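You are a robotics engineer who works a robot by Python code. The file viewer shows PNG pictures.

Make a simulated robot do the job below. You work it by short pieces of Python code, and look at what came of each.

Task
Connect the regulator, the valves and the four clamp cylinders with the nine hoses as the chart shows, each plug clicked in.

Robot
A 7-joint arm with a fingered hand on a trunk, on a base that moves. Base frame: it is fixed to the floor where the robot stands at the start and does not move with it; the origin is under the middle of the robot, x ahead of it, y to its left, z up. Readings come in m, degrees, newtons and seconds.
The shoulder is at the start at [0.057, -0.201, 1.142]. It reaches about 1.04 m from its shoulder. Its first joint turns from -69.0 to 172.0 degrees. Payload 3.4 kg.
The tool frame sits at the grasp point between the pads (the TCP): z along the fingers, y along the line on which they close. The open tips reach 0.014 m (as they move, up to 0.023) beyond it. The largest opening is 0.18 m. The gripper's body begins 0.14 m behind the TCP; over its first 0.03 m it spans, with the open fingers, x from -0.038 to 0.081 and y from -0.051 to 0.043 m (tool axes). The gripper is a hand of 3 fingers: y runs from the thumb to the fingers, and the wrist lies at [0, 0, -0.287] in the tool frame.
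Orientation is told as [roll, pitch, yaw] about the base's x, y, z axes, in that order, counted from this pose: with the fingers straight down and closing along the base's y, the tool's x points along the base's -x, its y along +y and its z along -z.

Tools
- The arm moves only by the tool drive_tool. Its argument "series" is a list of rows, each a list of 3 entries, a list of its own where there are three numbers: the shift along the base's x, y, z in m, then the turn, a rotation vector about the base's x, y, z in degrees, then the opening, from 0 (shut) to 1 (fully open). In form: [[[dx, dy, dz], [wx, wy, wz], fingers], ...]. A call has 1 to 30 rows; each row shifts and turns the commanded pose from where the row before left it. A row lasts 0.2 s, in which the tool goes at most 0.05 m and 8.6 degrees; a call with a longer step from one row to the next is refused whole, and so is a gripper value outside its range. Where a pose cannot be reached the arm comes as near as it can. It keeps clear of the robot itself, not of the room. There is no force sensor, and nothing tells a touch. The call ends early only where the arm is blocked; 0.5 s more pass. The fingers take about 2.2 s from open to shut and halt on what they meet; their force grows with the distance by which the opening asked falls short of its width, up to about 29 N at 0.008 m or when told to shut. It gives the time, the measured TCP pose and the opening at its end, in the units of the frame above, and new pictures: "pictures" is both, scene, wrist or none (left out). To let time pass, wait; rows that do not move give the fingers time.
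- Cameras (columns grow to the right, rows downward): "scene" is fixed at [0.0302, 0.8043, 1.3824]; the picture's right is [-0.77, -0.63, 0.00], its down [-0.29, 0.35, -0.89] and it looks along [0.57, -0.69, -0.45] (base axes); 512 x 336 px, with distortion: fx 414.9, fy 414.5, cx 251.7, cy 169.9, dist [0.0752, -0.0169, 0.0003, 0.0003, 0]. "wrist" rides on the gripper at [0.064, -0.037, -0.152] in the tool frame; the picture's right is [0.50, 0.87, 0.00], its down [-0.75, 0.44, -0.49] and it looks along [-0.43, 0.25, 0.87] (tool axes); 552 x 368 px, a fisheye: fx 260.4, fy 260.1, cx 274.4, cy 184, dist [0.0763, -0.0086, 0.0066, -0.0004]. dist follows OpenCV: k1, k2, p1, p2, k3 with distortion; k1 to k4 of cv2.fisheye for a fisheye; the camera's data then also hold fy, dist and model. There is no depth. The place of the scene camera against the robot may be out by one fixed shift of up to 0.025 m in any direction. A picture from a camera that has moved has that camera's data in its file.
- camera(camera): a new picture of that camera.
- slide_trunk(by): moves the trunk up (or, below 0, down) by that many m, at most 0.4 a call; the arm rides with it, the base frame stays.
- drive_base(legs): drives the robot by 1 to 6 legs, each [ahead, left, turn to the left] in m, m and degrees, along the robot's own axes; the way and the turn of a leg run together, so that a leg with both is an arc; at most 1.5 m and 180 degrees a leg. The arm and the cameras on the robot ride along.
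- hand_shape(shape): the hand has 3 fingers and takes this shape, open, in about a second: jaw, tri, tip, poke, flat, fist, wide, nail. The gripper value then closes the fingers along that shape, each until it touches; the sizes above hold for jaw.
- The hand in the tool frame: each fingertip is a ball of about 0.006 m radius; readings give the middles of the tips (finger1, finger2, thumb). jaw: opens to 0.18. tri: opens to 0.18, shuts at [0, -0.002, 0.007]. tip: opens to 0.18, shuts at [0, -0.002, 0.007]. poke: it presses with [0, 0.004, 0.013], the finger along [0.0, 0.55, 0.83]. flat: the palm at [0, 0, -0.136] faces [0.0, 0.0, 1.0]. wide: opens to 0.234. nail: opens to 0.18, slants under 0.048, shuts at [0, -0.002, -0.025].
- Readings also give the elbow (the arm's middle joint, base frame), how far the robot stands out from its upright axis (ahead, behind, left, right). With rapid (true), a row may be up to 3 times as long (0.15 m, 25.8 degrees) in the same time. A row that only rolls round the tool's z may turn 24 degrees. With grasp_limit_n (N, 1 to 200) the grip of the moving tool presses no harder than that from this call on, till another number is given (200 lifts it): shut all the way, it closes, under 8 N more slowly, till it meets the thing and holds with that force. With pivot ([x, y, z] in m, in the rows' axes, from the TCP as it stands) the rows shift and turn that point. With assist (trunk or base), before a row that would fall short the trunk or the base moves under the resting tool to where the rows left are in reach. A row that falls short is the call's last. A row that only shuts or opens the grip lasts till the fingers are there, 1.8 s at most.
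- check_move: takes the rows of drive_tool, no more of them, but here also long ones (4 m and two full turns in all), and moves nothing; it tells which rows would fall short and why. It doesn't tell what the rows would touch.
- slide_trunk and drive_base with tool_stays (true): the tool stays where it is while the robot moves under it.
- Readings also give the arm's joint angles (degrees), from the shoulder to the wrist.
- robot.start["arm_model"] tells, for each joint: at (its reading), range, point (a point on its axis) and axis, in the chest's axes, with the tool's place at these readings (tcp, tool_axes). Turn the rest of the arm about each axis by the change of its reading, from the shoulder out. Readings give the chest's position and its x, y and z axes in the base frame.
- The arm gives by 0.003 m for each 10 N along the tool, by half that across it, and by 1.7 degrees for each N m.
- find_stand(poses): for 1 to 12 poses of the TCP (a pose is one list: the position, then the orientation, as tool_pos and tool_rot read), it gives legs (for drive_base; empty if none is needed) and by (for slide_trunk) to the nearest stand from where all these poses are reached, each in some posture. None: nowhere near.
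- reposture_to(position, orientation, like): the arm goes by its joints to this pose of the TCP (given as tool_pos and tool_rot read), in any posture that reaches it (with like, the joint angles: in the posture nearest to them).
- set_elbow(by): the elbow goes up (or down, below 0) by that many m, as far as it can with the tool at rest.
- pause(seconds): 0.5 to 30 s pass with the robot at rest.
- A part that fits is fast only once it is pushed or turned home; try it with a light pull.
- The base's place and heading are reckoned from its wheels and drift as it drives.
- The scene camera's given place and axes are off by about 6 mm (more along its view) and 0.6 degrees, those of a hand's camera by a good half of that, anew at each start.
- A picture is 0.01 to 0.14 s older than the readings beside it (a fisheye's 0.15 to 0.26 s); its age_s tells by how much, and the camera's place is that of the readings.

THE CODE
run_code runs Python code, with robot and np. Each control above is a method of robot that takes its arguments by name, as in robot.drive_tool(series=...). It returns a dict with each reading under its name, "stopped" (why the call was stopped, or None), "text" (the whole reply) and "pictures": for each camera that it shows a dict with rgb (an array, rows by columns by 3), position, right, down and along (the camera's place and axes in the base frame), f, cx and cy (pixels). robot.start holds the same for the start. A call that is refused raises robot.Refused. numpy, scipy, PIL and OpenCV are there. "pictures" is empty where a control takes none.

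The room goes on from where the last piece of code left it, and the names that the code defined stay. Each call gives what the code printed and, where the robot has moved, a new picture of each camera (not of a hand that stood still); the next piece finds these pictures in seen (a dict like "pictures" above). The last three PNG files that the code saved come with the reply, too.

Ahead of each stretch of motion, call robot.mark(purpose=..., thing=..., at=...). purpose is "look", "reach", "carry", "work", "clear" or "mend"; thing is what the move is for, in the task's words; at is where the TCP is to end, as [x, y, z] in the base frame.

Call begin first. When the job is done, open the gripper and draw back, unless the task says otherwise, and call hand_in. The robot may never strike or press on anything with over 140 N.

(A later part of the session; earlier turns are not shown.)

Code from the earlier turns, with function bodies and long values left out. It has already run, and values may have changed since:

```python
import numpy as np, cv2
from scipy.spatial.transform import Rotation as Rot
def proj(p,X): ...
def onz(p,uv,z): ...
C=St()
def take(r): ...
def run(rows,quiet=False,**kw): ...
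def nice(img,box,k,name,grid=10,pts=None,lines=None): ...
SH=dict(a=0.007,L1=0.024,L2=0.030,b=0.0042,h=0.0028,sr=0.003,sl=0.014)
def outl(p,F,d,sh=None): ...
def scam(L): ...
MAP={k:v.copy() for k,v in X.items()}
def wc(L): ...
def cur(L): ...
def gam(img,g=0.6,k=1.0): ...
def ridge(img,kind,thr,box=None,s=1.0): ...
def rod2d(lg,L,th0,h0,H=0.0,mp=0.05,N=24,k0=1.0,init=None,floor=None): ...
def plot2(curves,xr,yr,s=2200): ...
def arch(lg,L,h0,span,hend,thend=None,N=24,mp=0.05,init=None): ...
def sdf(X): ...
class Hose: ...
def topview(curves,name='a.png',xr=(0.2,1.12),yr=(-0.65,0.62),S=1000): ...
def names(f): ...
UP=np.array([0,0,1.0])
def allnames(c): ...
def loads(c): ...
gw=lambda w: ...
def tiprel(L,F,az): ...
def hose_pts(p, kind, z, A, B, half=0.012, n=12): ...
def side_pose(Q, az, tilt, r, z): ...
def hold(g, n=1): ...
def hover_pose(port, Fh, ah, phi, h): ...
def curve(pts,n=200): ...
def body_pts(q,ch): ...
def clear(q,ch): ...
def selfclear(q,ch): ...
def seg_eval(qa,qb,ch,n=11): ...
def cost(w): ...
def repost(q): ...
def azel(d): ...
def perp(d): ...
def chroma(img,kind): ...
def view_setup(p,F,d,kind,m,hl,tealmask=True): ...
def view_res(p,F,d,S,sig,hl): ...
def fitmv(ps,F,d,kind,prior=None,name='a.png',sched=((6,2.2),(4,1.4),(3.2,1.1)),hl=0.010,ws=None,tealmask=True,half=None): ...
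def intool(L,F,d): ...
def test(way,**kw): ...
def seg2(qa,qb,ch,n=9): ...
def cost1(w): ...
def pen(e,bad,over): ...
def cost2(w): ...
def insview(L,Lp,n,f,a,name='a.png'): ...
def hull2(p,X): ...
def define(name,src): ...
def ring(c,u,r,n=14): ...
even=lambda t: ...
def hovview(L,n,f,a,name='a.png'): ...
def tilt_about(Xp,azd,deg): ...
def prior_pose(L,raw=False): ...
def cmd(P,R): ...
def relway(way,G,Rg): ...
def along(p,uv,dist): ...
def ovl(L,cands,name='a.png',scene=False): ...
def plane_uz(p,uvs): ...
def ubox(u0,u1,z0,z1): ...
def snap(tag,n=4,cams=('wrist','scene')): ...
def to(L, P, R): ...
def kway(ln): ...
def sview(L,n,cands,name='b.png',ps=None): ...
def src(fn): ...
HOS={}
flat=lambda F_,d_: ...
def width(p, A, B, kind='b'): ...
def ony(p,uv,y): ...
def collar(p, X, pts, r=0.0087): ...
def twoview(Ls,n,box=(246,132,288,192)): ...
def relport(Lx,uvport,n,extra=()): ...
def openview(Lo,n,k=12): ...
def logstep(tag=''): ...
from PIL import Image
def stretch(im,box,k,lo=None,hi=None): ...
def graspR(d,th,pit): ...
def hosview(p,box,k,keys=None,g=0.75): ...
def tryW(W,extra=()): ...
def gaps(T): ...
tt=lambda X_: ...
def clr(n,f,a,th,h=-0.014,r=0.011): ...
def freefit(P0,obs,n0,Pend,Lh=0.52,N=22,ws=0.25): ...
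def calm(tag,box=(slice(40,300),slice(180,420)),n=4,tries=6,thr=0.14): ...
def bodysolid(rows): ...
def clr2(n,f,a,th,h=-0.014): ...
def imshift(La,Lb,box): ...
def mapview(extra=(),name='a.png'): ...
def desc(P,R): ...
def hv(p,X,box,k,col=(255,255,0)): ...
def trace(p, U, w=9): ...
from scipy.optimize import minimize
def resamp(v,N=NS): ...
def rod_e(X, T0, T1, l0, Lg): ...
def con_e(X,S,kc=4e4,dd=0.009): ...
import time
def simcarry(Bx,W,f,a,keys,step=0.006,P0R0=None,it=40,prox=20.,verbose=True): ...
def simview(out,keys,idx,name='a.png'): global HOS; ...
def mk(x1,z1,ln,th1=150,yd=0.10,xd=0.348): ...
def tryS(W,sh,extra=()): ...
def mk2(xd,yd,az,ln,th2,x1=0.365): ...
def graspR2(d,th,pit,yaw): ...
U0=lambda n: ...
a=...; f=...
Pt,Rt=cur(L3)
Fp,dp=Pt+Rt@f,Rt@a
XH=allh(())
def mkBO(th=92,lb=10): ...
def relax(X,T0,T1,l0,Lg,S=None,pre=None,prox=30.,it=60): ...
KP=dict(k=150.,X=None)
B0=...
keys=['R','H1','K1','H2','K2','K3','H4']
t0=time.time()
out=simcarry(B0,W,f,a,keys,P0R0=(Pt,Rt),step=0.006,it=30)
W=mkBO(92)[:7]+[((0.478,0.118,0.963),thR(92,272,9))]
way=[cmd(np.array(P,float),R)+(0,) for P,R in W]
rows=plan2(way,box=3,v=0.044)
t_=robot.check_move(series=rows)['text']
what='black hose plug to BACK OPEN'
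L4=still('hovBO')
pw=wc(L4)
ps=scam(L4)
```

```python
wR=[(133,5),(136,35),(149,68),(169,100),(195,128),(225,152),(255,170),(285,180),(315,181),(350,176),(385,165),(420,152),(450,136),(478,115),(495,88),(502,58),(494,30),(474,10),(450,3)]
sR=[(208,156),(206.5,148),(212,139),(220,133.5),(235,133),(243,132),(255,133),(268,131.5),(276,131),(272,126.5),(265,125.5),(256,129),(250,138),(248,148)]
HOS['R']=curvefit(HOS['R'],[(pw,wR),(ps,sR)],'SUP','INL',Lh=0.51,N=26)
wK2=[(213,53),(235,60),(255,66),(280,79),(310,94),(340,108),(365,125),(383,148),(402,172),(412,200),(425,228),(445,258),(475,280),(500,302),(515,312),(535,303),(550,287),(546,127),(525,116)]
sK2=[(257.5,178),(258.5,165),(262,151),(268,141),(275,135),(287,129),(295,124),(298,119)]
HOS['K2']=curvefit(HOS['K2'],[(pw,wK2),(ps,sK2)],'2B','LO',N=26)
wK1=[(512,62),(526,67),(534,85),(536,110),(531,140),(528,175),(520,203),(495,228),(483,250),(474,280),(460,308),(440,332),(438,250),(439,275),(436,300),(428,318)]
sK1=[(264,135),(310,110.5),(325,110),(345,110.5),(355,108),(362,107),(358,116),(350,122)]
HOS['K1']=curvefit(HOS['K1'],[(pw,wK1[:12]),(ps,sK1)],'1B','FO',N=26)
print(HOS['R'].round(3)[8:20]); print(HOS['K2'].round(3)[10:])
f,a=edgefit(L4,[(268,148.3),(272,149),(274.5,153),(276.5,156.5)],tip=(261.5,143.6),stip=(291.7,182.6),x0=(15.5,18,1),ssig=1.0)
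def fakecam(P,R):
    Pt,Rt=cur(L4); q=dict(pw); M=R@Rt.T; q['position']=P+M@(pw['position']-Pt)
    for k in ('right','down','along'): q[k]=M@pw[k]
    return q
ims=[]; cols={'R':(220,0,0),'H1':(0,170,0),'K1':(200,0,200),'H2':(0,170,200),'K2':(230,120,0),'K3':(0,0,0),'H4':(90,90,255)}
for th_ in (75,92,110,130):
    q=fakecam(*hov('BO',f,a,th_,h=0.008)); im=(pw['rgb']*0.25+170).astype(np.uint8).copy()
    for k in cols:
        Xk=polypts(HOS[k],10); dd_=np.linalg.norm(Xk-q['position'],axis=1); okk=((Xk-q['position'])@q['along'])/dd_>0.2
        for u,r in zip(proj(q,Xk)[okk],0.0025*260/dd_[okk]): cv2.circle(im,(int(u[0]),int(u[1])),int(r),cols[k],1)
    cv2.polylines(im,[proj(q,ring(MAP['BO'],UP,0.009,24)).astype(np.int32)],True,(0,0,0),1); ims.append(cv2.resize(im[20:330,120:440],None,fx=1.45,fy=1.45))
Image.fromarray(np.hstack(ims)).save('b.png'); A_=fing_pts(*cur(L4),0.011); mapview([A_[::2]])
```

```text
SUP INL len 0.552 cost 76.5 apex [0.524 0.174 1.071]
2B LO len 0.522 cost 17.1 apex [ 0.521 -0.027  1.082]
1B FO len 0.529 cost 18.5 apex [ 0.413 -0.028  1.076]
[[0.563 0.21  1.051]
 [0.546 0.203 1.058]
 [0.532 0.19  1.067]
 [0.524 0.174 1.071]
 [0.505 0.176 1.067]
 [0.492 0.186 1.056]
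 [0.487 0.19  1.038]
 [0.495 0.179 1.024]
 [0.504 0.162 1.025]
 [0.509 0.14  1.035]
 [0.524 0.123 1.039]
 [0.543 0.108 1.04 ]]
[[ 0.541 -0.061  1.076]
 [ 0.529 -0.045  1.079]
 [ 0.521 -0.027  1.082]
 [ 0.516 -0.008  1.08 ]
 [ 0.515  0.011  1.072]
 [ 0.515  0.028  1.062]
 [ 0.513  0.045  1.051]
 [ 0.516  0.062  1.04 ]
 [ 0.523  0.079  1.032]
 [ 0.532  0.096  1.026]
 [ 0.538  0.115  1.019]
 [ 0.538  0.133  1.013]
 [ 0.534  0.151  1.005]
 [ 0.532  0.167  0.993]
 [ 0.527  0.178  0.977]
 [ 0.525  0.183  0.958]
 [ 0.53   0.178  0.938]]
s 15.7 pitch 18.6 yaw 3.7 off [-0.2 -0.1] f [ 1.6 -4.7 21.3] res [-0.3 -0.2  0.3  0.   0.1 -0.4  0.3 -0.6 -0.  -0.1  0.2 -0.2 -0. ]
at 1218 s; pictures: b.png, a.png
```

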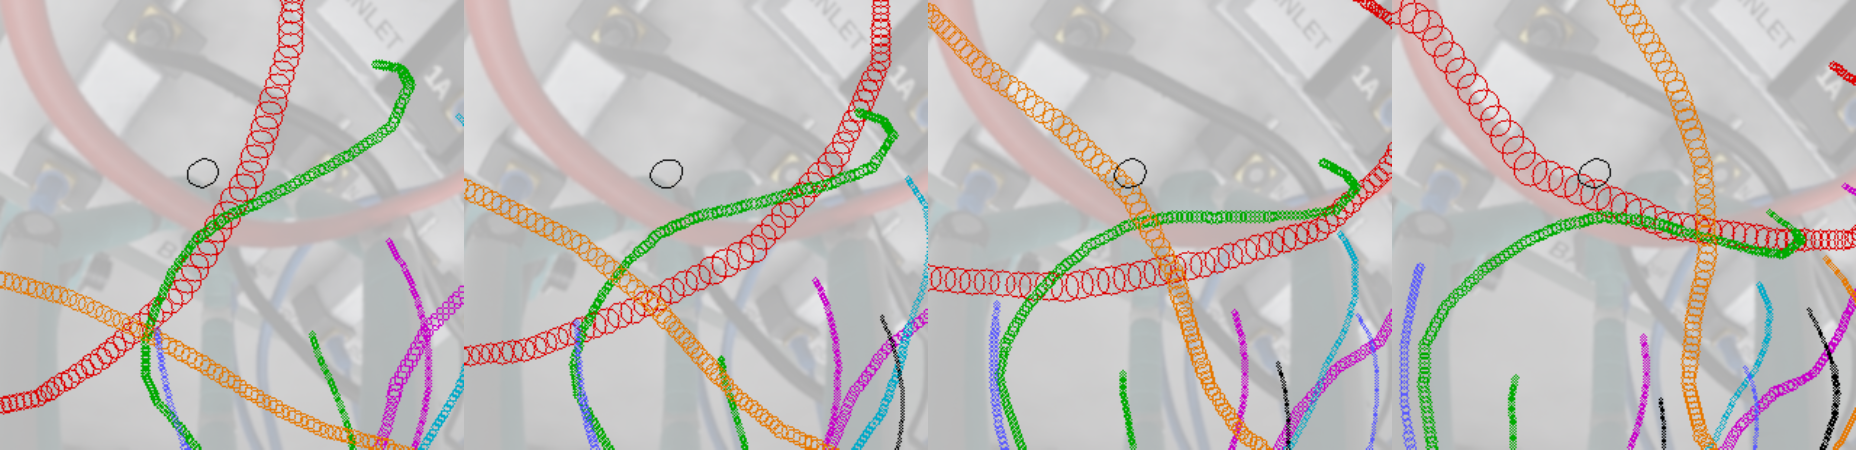

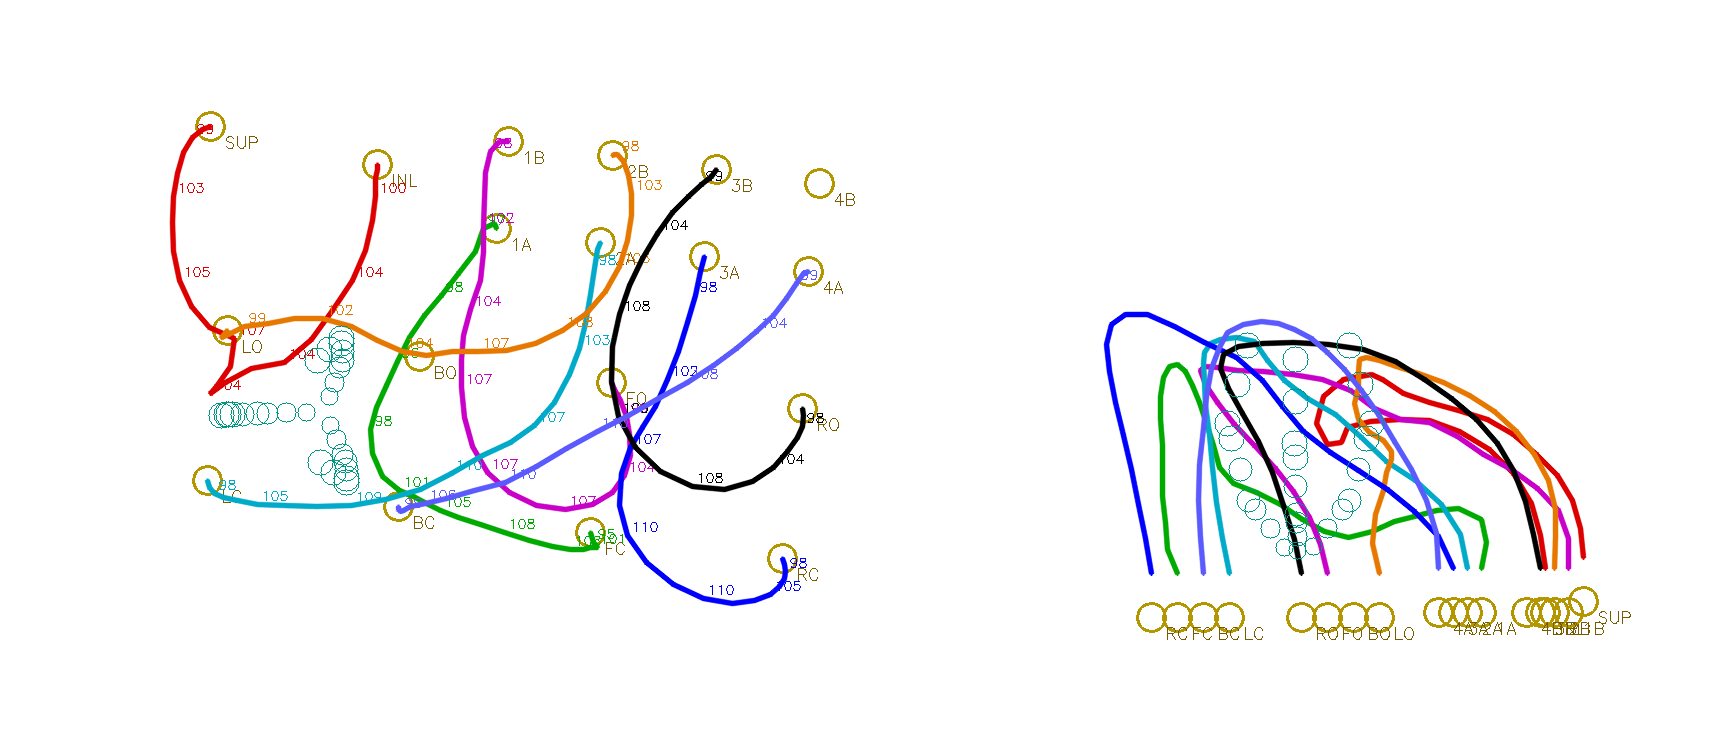

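```python
X=port_seen(L4,'BO'); print(X.round(4),((X-MAP['BO'])*1e3).round(1))
P3,R3=ins_cmd(L4,f,a,X,0.009); mid=C.cp+(P3-C.cp)*0.3; mid[2]=P3[2]+0.001
Rm=Rot.from_rotvec(Rot.from_matrix(R3@C.cR.T).as_rotvec()*0.55).as_matrix()@C.cR
rows=plan2([(mid,Rm,0),(P3,R3,0)],box=2,v=0.011,w=3); t_=robot.check_move(series=rows+[[[0,0,-0.033],[0,0,0],0]])['text']; print(len(rows),t_[:40],np.array(pathclear(rows,XH))[:,1]); assert t_.startswith('every')
robot.mark(purpose='carry',thing='black hose plug to BACK OPEN',at=P3.round(3).tolist())
run(rows+hold(0,1)); print(spiral())
L5=still('hovBO2'); Pt,Rt=cur(L5); print('tip rel port',((Pt+Rt@(f+a*SH['sl'])-X)*1e3).round(1))
p=wc(L5); F_,d_=Pt+Rt@f,Rt@a; cl=lambda U:np.vstack([U,U[:1]]); im=gam(p['rgb'],0.5,1.3); box=(240,118,296,198)
ex=[(cl(proj(p,ring(X,UP,r,32))),(255,0,0)) for r in (0.009,0.004)]
Image.fromarray(np.hstack([nice(im,box,11,None,10),nice(im,box,11,None,10,lines=outl(p,F_,d_)+ex)])).save('a.png'); sview(L5,'BO',[(f,a)])
```

```text
[0.5124 0.0506 0.9085] [0.  0.1 0. ]
9 every row is in reach
fingertips at the  [58 56 51 46 42 40 38 38 37 37]
t 1220.8 stopped None pos [0.5104, 0.047, 0.952] rot [18.8, -3.6, -178.2] w 0.0124 | err mm [-2.9 -2.4 -1.7] deg [-0.41 -0.15  0.05]
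   q [66.8, 27.6, -86.2, 99.2, 65.0, -105.2, 158.6] elbow [0.3163, -0.1611, 1.2561] tip r [11.6 10.7 10.8] z [7.9 6.6 5.4]
tips r [11.6 10.7 10.8] az off [ 1.  8. -2.]
tip rel port [ 1.1 -0.1  8.3]
at 1221 s; pictures: scene, wrist, a.png, b.png
```

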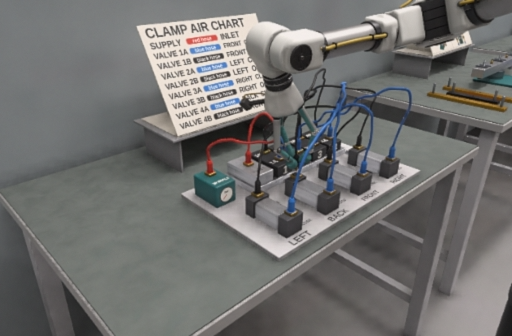

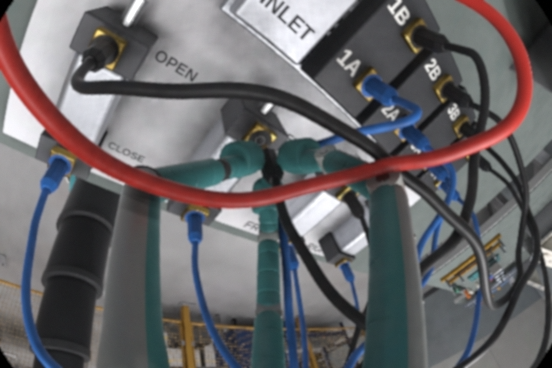

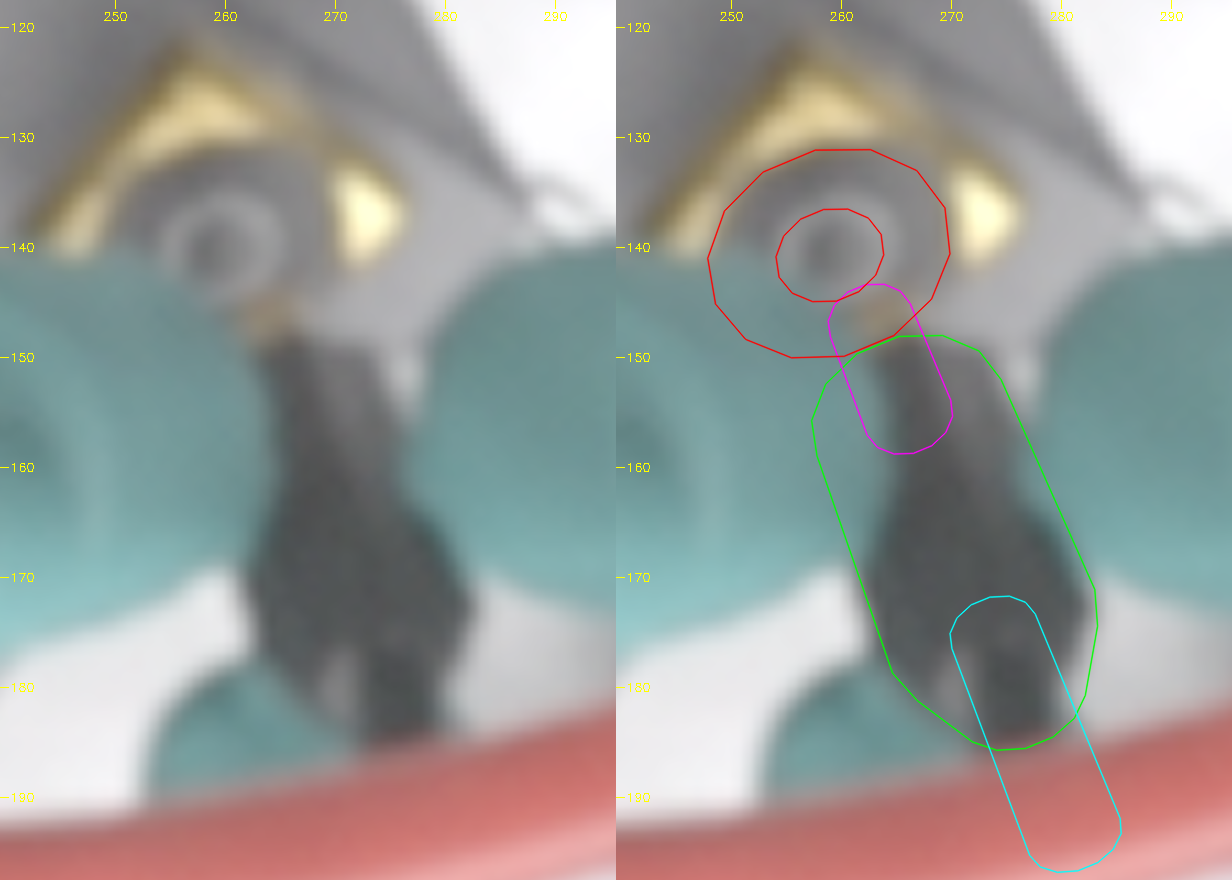

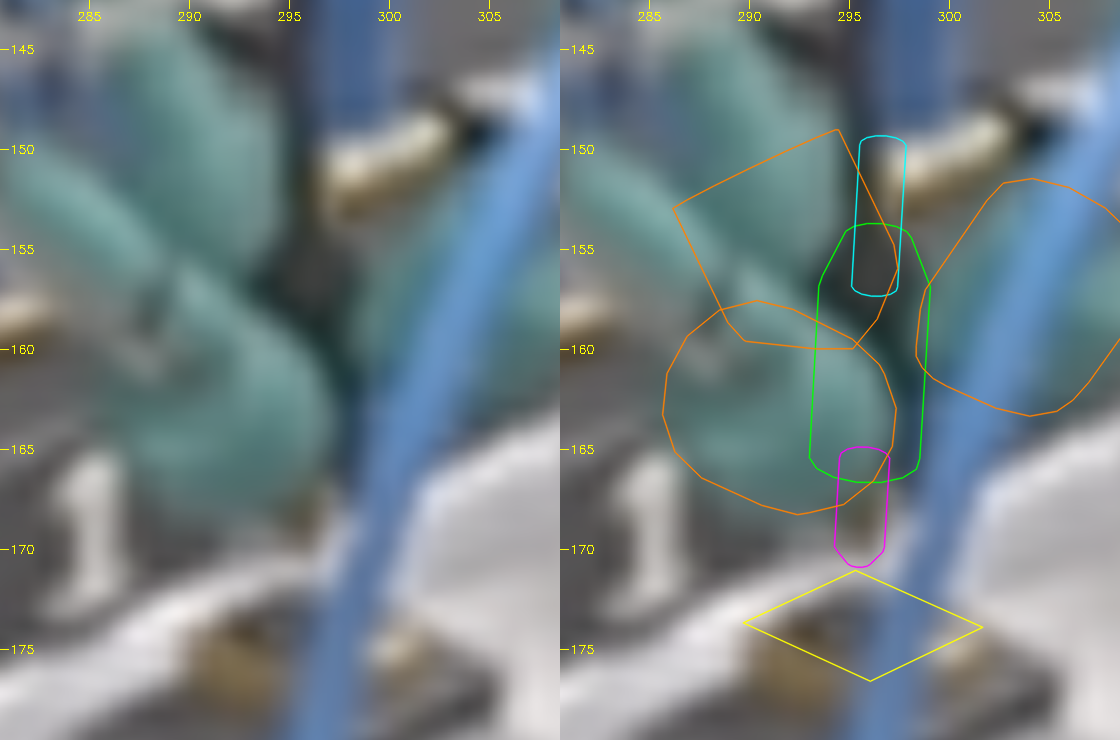

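```python
f,a=edgefit(L5,[(261.3,170),(263,177),(266,182),(282.5,172),(281,167),(281.3,177),(269,148.8),(273,149.8),(275.3,154)],end=(274.7,180),tip=(262.6,144.2),stip=(295.6,170.6),x0=(15.5,16,3))
X=onz(wc(L5),(259.3,140.2),MAP['BO'][2])[0]; print(((X-MAP['BO'])*1e3).round(1)); Pt,Rt=cur(L5); print('lean',azel(Rt@a),'tip rel',((Pt+Rt@(f+a*SH['sl'])-X)*1e3).round(1))
L6=above(L5,'BO',f,a,X,'black hose plug into BACK OPEN',h=0.005)
```

```text
s 15.6 pitch 15.3 yaw 3.1 off [-0.1 -0.3] f [ 1.3 -4.2 21.8] res [-0.2 -0.5  0.  -0.   0.  -0.1  0.3  1.3  0.5  0.6 -0.4 -0.7  0.2 -0.2  0.   0.6  0.1  0.3  0.5 -0.1]
[0.6 0.1 0. ]
lean (np.float64(-96.36128286452205), np.float64(-86.48388824990204)) tip rel [ 0.2 -1.5  8. ]
t 1221.5 stopped None pos [0.5102, 0.0476, 0.9487] rot [15.2, -3.7, -177.9] w 0.0125 | err mm [-2.7 -1.2 -2.2] deg [-0.32  0.46  0.13]
   q [66.6, 29.8, -85.5, 100.5, 66.1, -102.1, 157.6] elbow [0.3146, -0.1754, 1.2586] tip r [11.6 11.1 10.8] z [7.9 6.9 5.4]
tips r [11.6 11.1 10.8] az off [ 1. 11. -2.]
no ports seen
above: tip rel port [-1.2  1.9  4.8] lean 0.5
at 1221 s; pictures: scene, wrist, a.png, b.png
```

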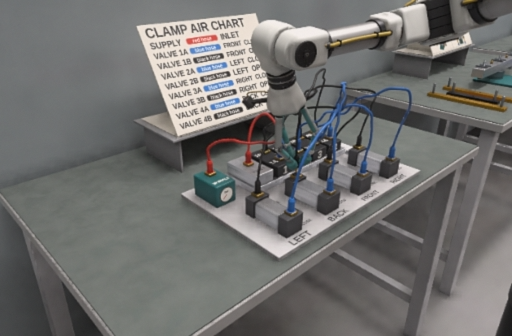

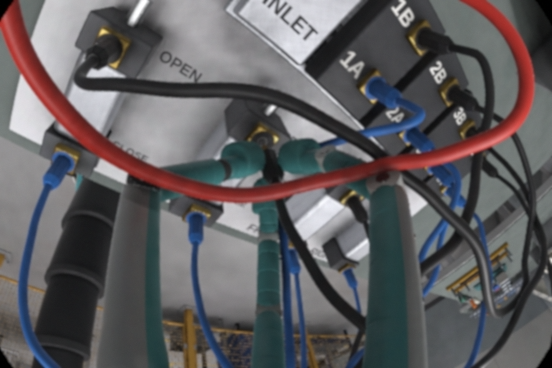

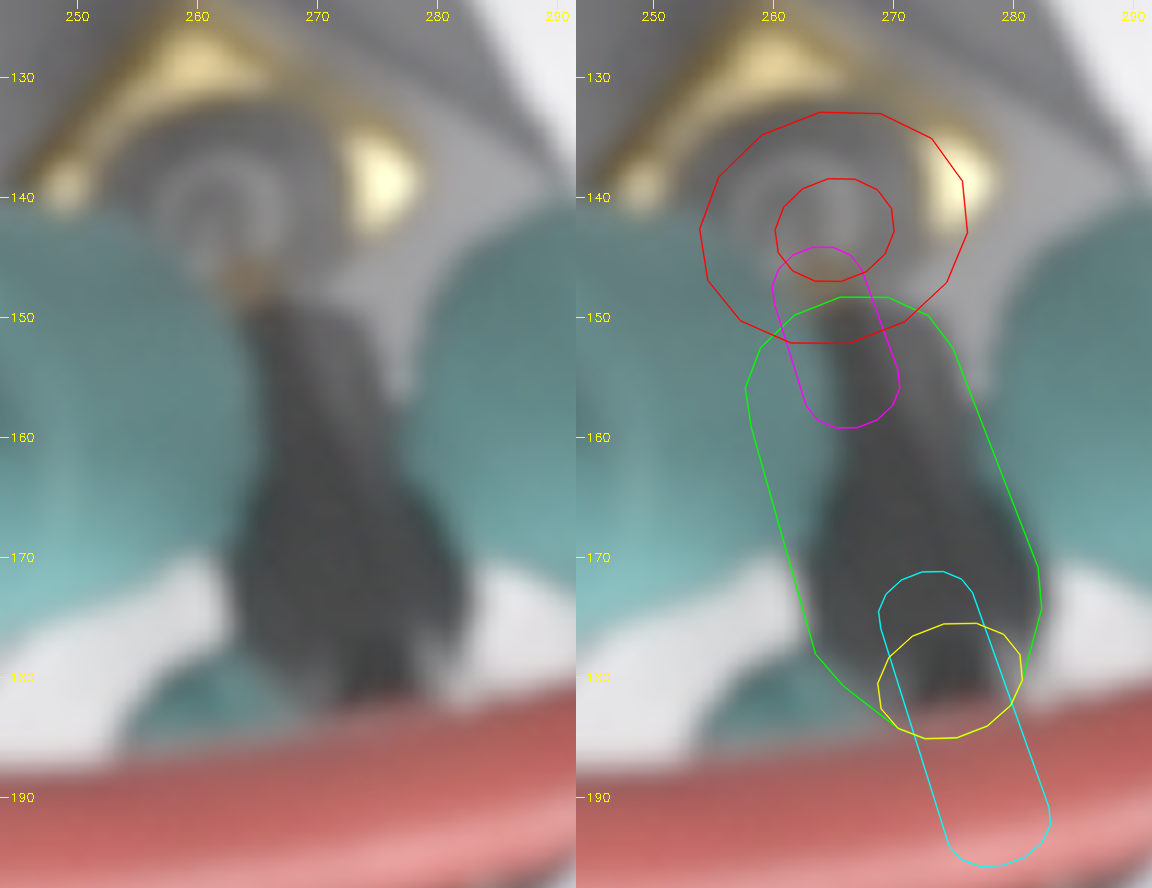

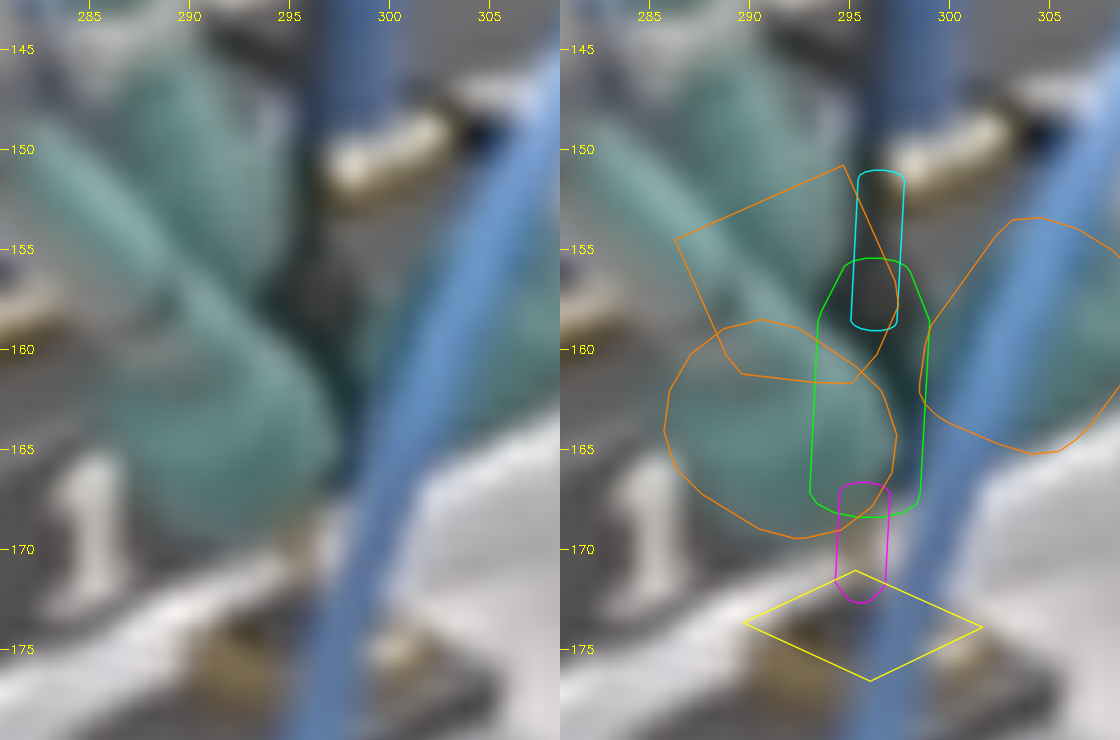

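```python
Pt,Rt=cur(L6); print(Pt.round(4),L6['p'],cur(L5)[0].round(4),L5['p'],cur(L4)[0].round(4),L4['p'])
for dz in (0,0.001,0.002):
    Xz=onz(wc(L6),(262,141.6),MAP['BO'][2]-dz)[0]; print(dz,((Pt+Rt@(f+a*SH['sl'])-Xz)*1e3).round(1))
```

```text
[0.5119 0.0541 0.9494] [0.5102 0.0476 0.9487] [0.5132 0.053  0.9525] [0.5104 0.047  0.952 ] [0.4756 0.1162 0.9614] [0.4737 0.111  0.9604]
0 [-1.  -0.8  4.8]
0.001 [-0.5 -0.4  5.8]
0.002 [-0.1  0.1  6.8]
at 1221 s; pictures: none, as the robot has not moved
```

```python
Xz=onz(wc(L6),(262,141.6),MAP['BO'][2]-0.0007)[0]; INS['X']=Xz
L7=land(f,a)
```

```text
t 1222.9 stopped None pos [0.5099, 0.0465, 0.936] rot [15.2, -3.6, -177.9] w 0.0131 | err mm [-3.6 -2.8 -1.8] deg [-0.32  0.36  0.13]
   q [65.7, 29.4, -85.9, 99.5, 65.0, -101.2, 157.4] elbow [0.3099, -0.1731, 1.2532] tip r [11.7 11.1 10.8] z [7.4 6.9 5.4]
tips r [11.7 11.1 10.8] az off [ 8. 11. -2.] | err change [-1.  -1.6  0.3]
no ports seen
tip rel port [-0.5 -2.4 -6.8]
at 1223 s; pictures: scene, wrist, a.png, b.png
```

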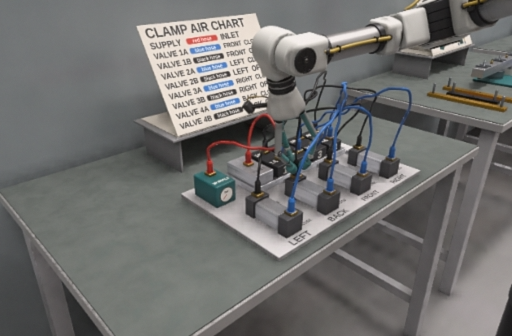

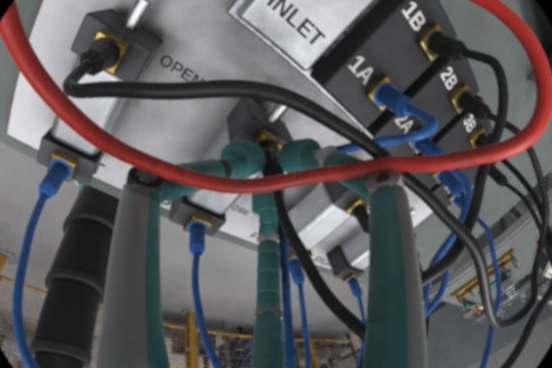

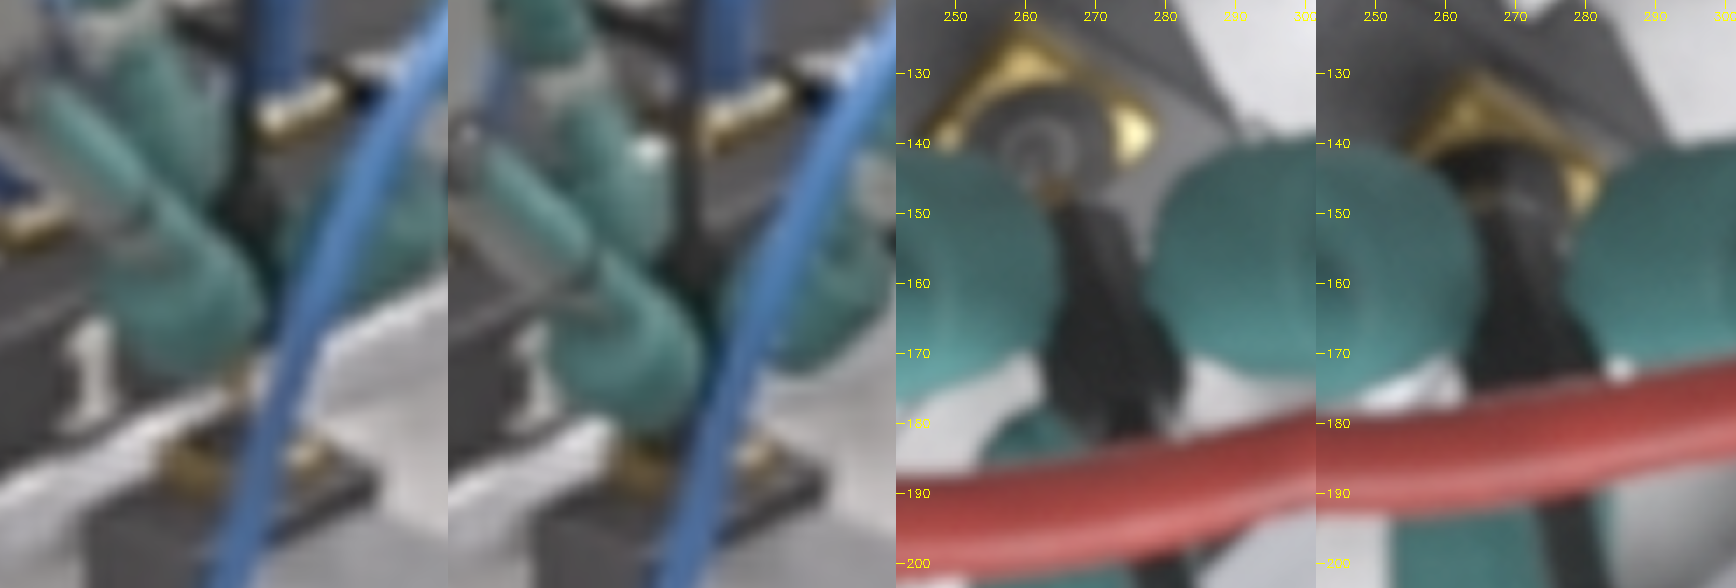

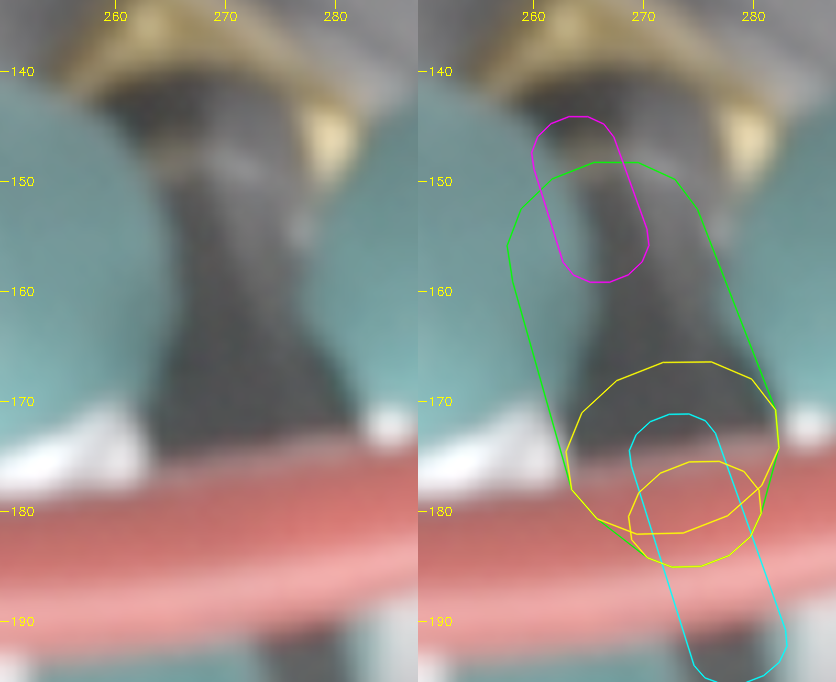

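```python
press4(extra=0.009,pull=0.0028)
```

```text
t 1224.7 stopped None pos [0.5123, 0.0498, 0.9259] rot [15.0, -3.1, -177.9] w 0.0115 | err mm [-1.2  0.5  3.6] deg [-0.1  -0.13  0.11]
   q [64.7, 29.1, -86.3, 98.6, 63.7, -99.9, 157.1] elbow [0.3083, -0.1713, 1.247] tip r [13.2 11.1  7.4] z [6.  6.3 5.6]
t 1225.7 stopped None pos [0.511, 0.0473, 0.9281] rot [15.0, -3.1, -177.9] w 0.0114 | err mm [-2.5 -2.  -2.8] deg [-0.1  -0.13  0.11]
   q [64.8, 29.5, -86.1, 99.3, 63.9, -100.2, 157.3] elbow [0.3079, -0.1745, 1.2444] tip r [11.6 10.8  7.8] z [7.9 6.  6.1]
no ports seen
no ports seen
tips r [13.2 11.1  7.4] az off [39. 34. -8.] | pressed by [1.4 1.7 5.7] tip [  1.1   1.1 -17.1]
tips r [11.6 10.8  7.8] az off [33. 42. -1.] | pulled by [ 0.1 -0.8 -0.6] hand rose 2.2 of 8.5 tip [  1.2  -1.1 -15.5]
no ports seen
no ports seen
at 1226 s; pictures: scene, wrist, a.png, b.png
```

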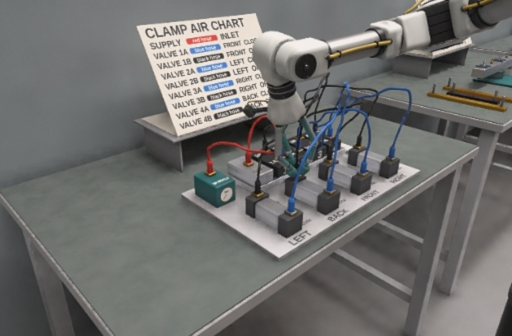

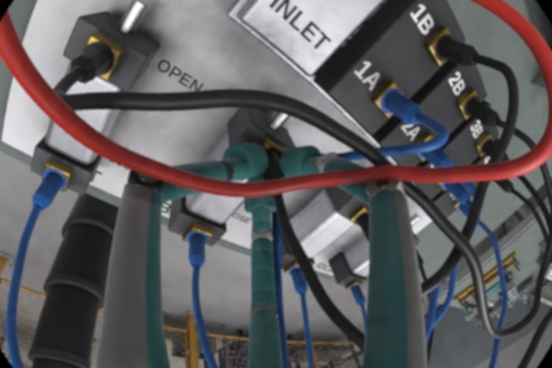

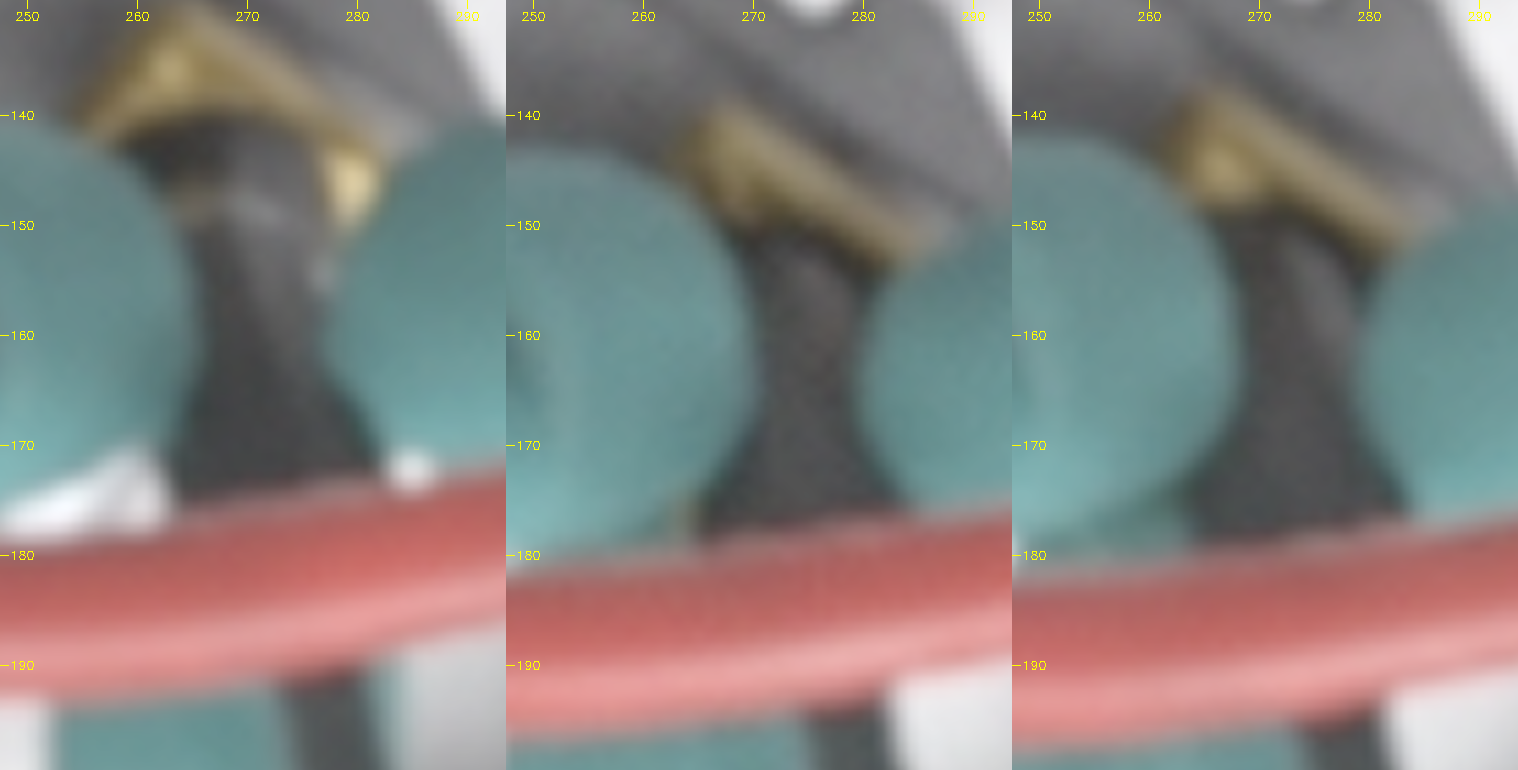

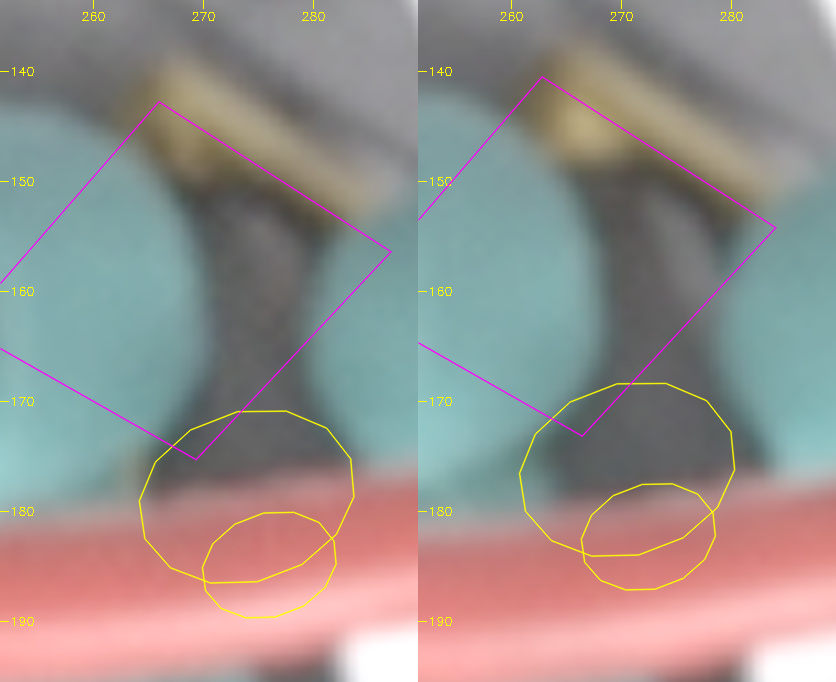

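```python
La=INS['LL']; pullmore(3.4); Lb=INS['LL']
print('port',imshift(La,Lb,(255,112,300,150)))
```

```text
t 1226.3 stopped None pos [0.5108, 0.048, 0.9287] rot [15.1, -3.1, -177.9] w 0.0106 | err mm [-2.7 -1.3 -5.6] deg [-0.2  -0.14  0.12]
   q [64.8, 29.6, -86.0, 99.6, 63.9, -100.5, 157.5] elbow [0.3085, -0.172, 1.2458] tip r [11.3 10.8 10.4] z [6.5 7.  6.2]
tips r [11.3 10.8 10.4] az off [23. 37.  1.] | pulled by [-0.1 -0.1 -3.4] hand rose 0.6 of 3.4
port [ 0.04 -1.06]
at 1226 s; pictures: scene, wrist, a.png
```

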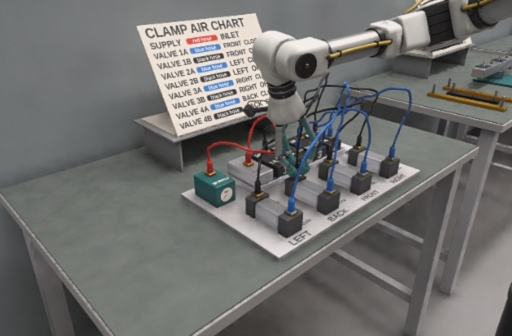

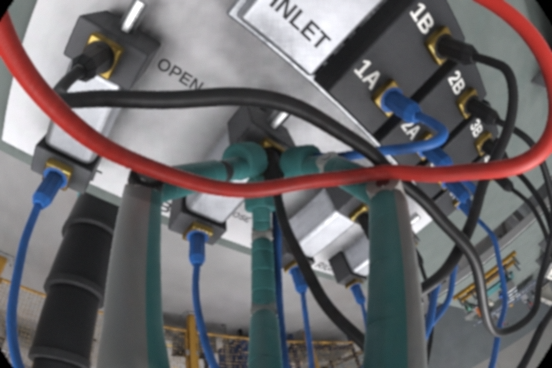

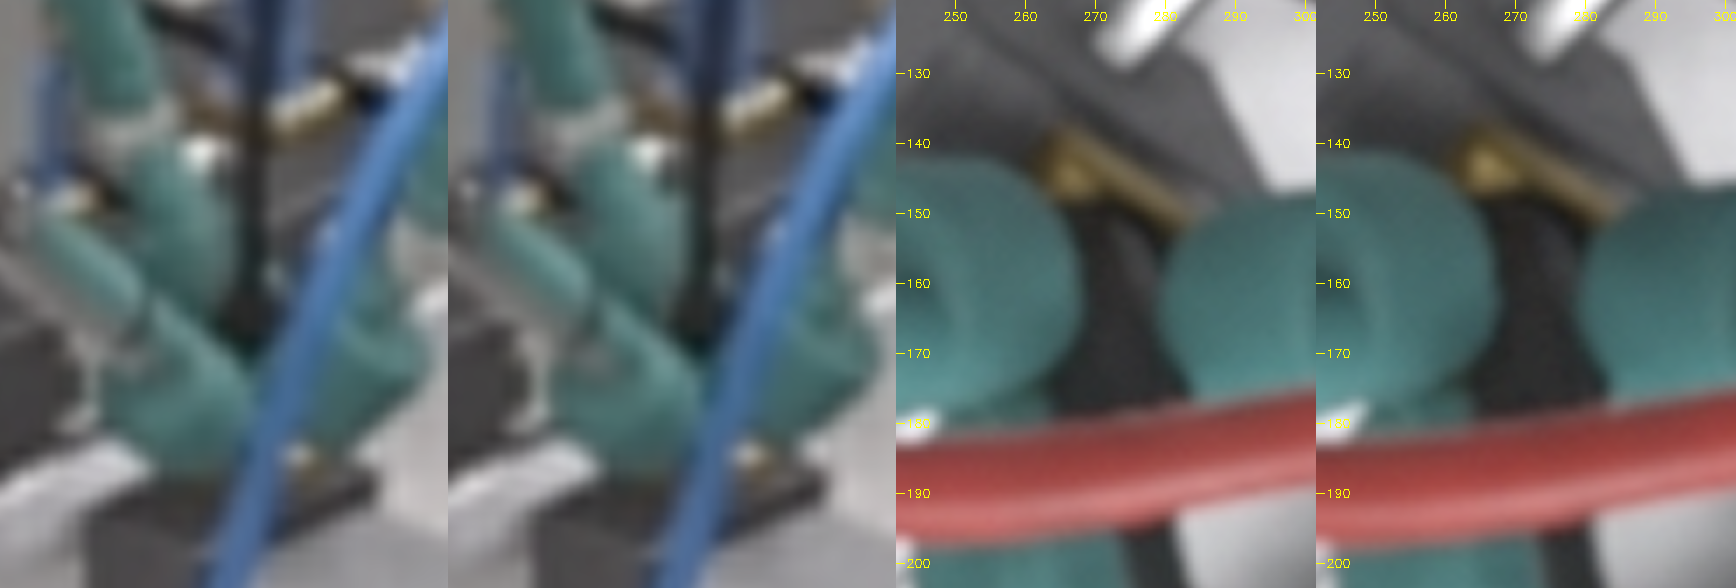

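```python
letgo('k'); L8=calm('oBO'); pw=wc(L8); ps=scam2(L8)
box=(246,128,298,200)
Image.fromarray(np.hstack([nice(gam(wc(x)['rgb'],0.42,1.5),box,11,None,10) for x in (La,Lb,L8)])).save('a.png')
Image.fromarray(np.hstack([cv2.resize(gam(pw['rgb'],0.75,1.1),None,fx=1.8,fy=1.8)[:660],nice(gam(ps['rgb'],0.75,1.15),(200,40,420,205),4,None,20)])).save('b.png')
```

```text
t 1227.5 stopped None pos [0.5089, 0.048, 0.9288] rot [15.2, -3.2, -177.9] w 0.034 | err mm [-4.6 -1.3 -2.1] deg [-0.3  -0.04  0.13]
   q [64.8, 29.4, -86.0, 99.4, 63.9, -100.6, 157.4] elbow [0.3105, -0.1728, 1.2493] tip r [23.4 23.9 23.3] z [6.7 6.8 7.2]
calm 0 0.03
cap shift [ 0.06 -0.8 ] rms 0.21
at 1228 s; pictures: scene, wrist, a.png, b.png
```

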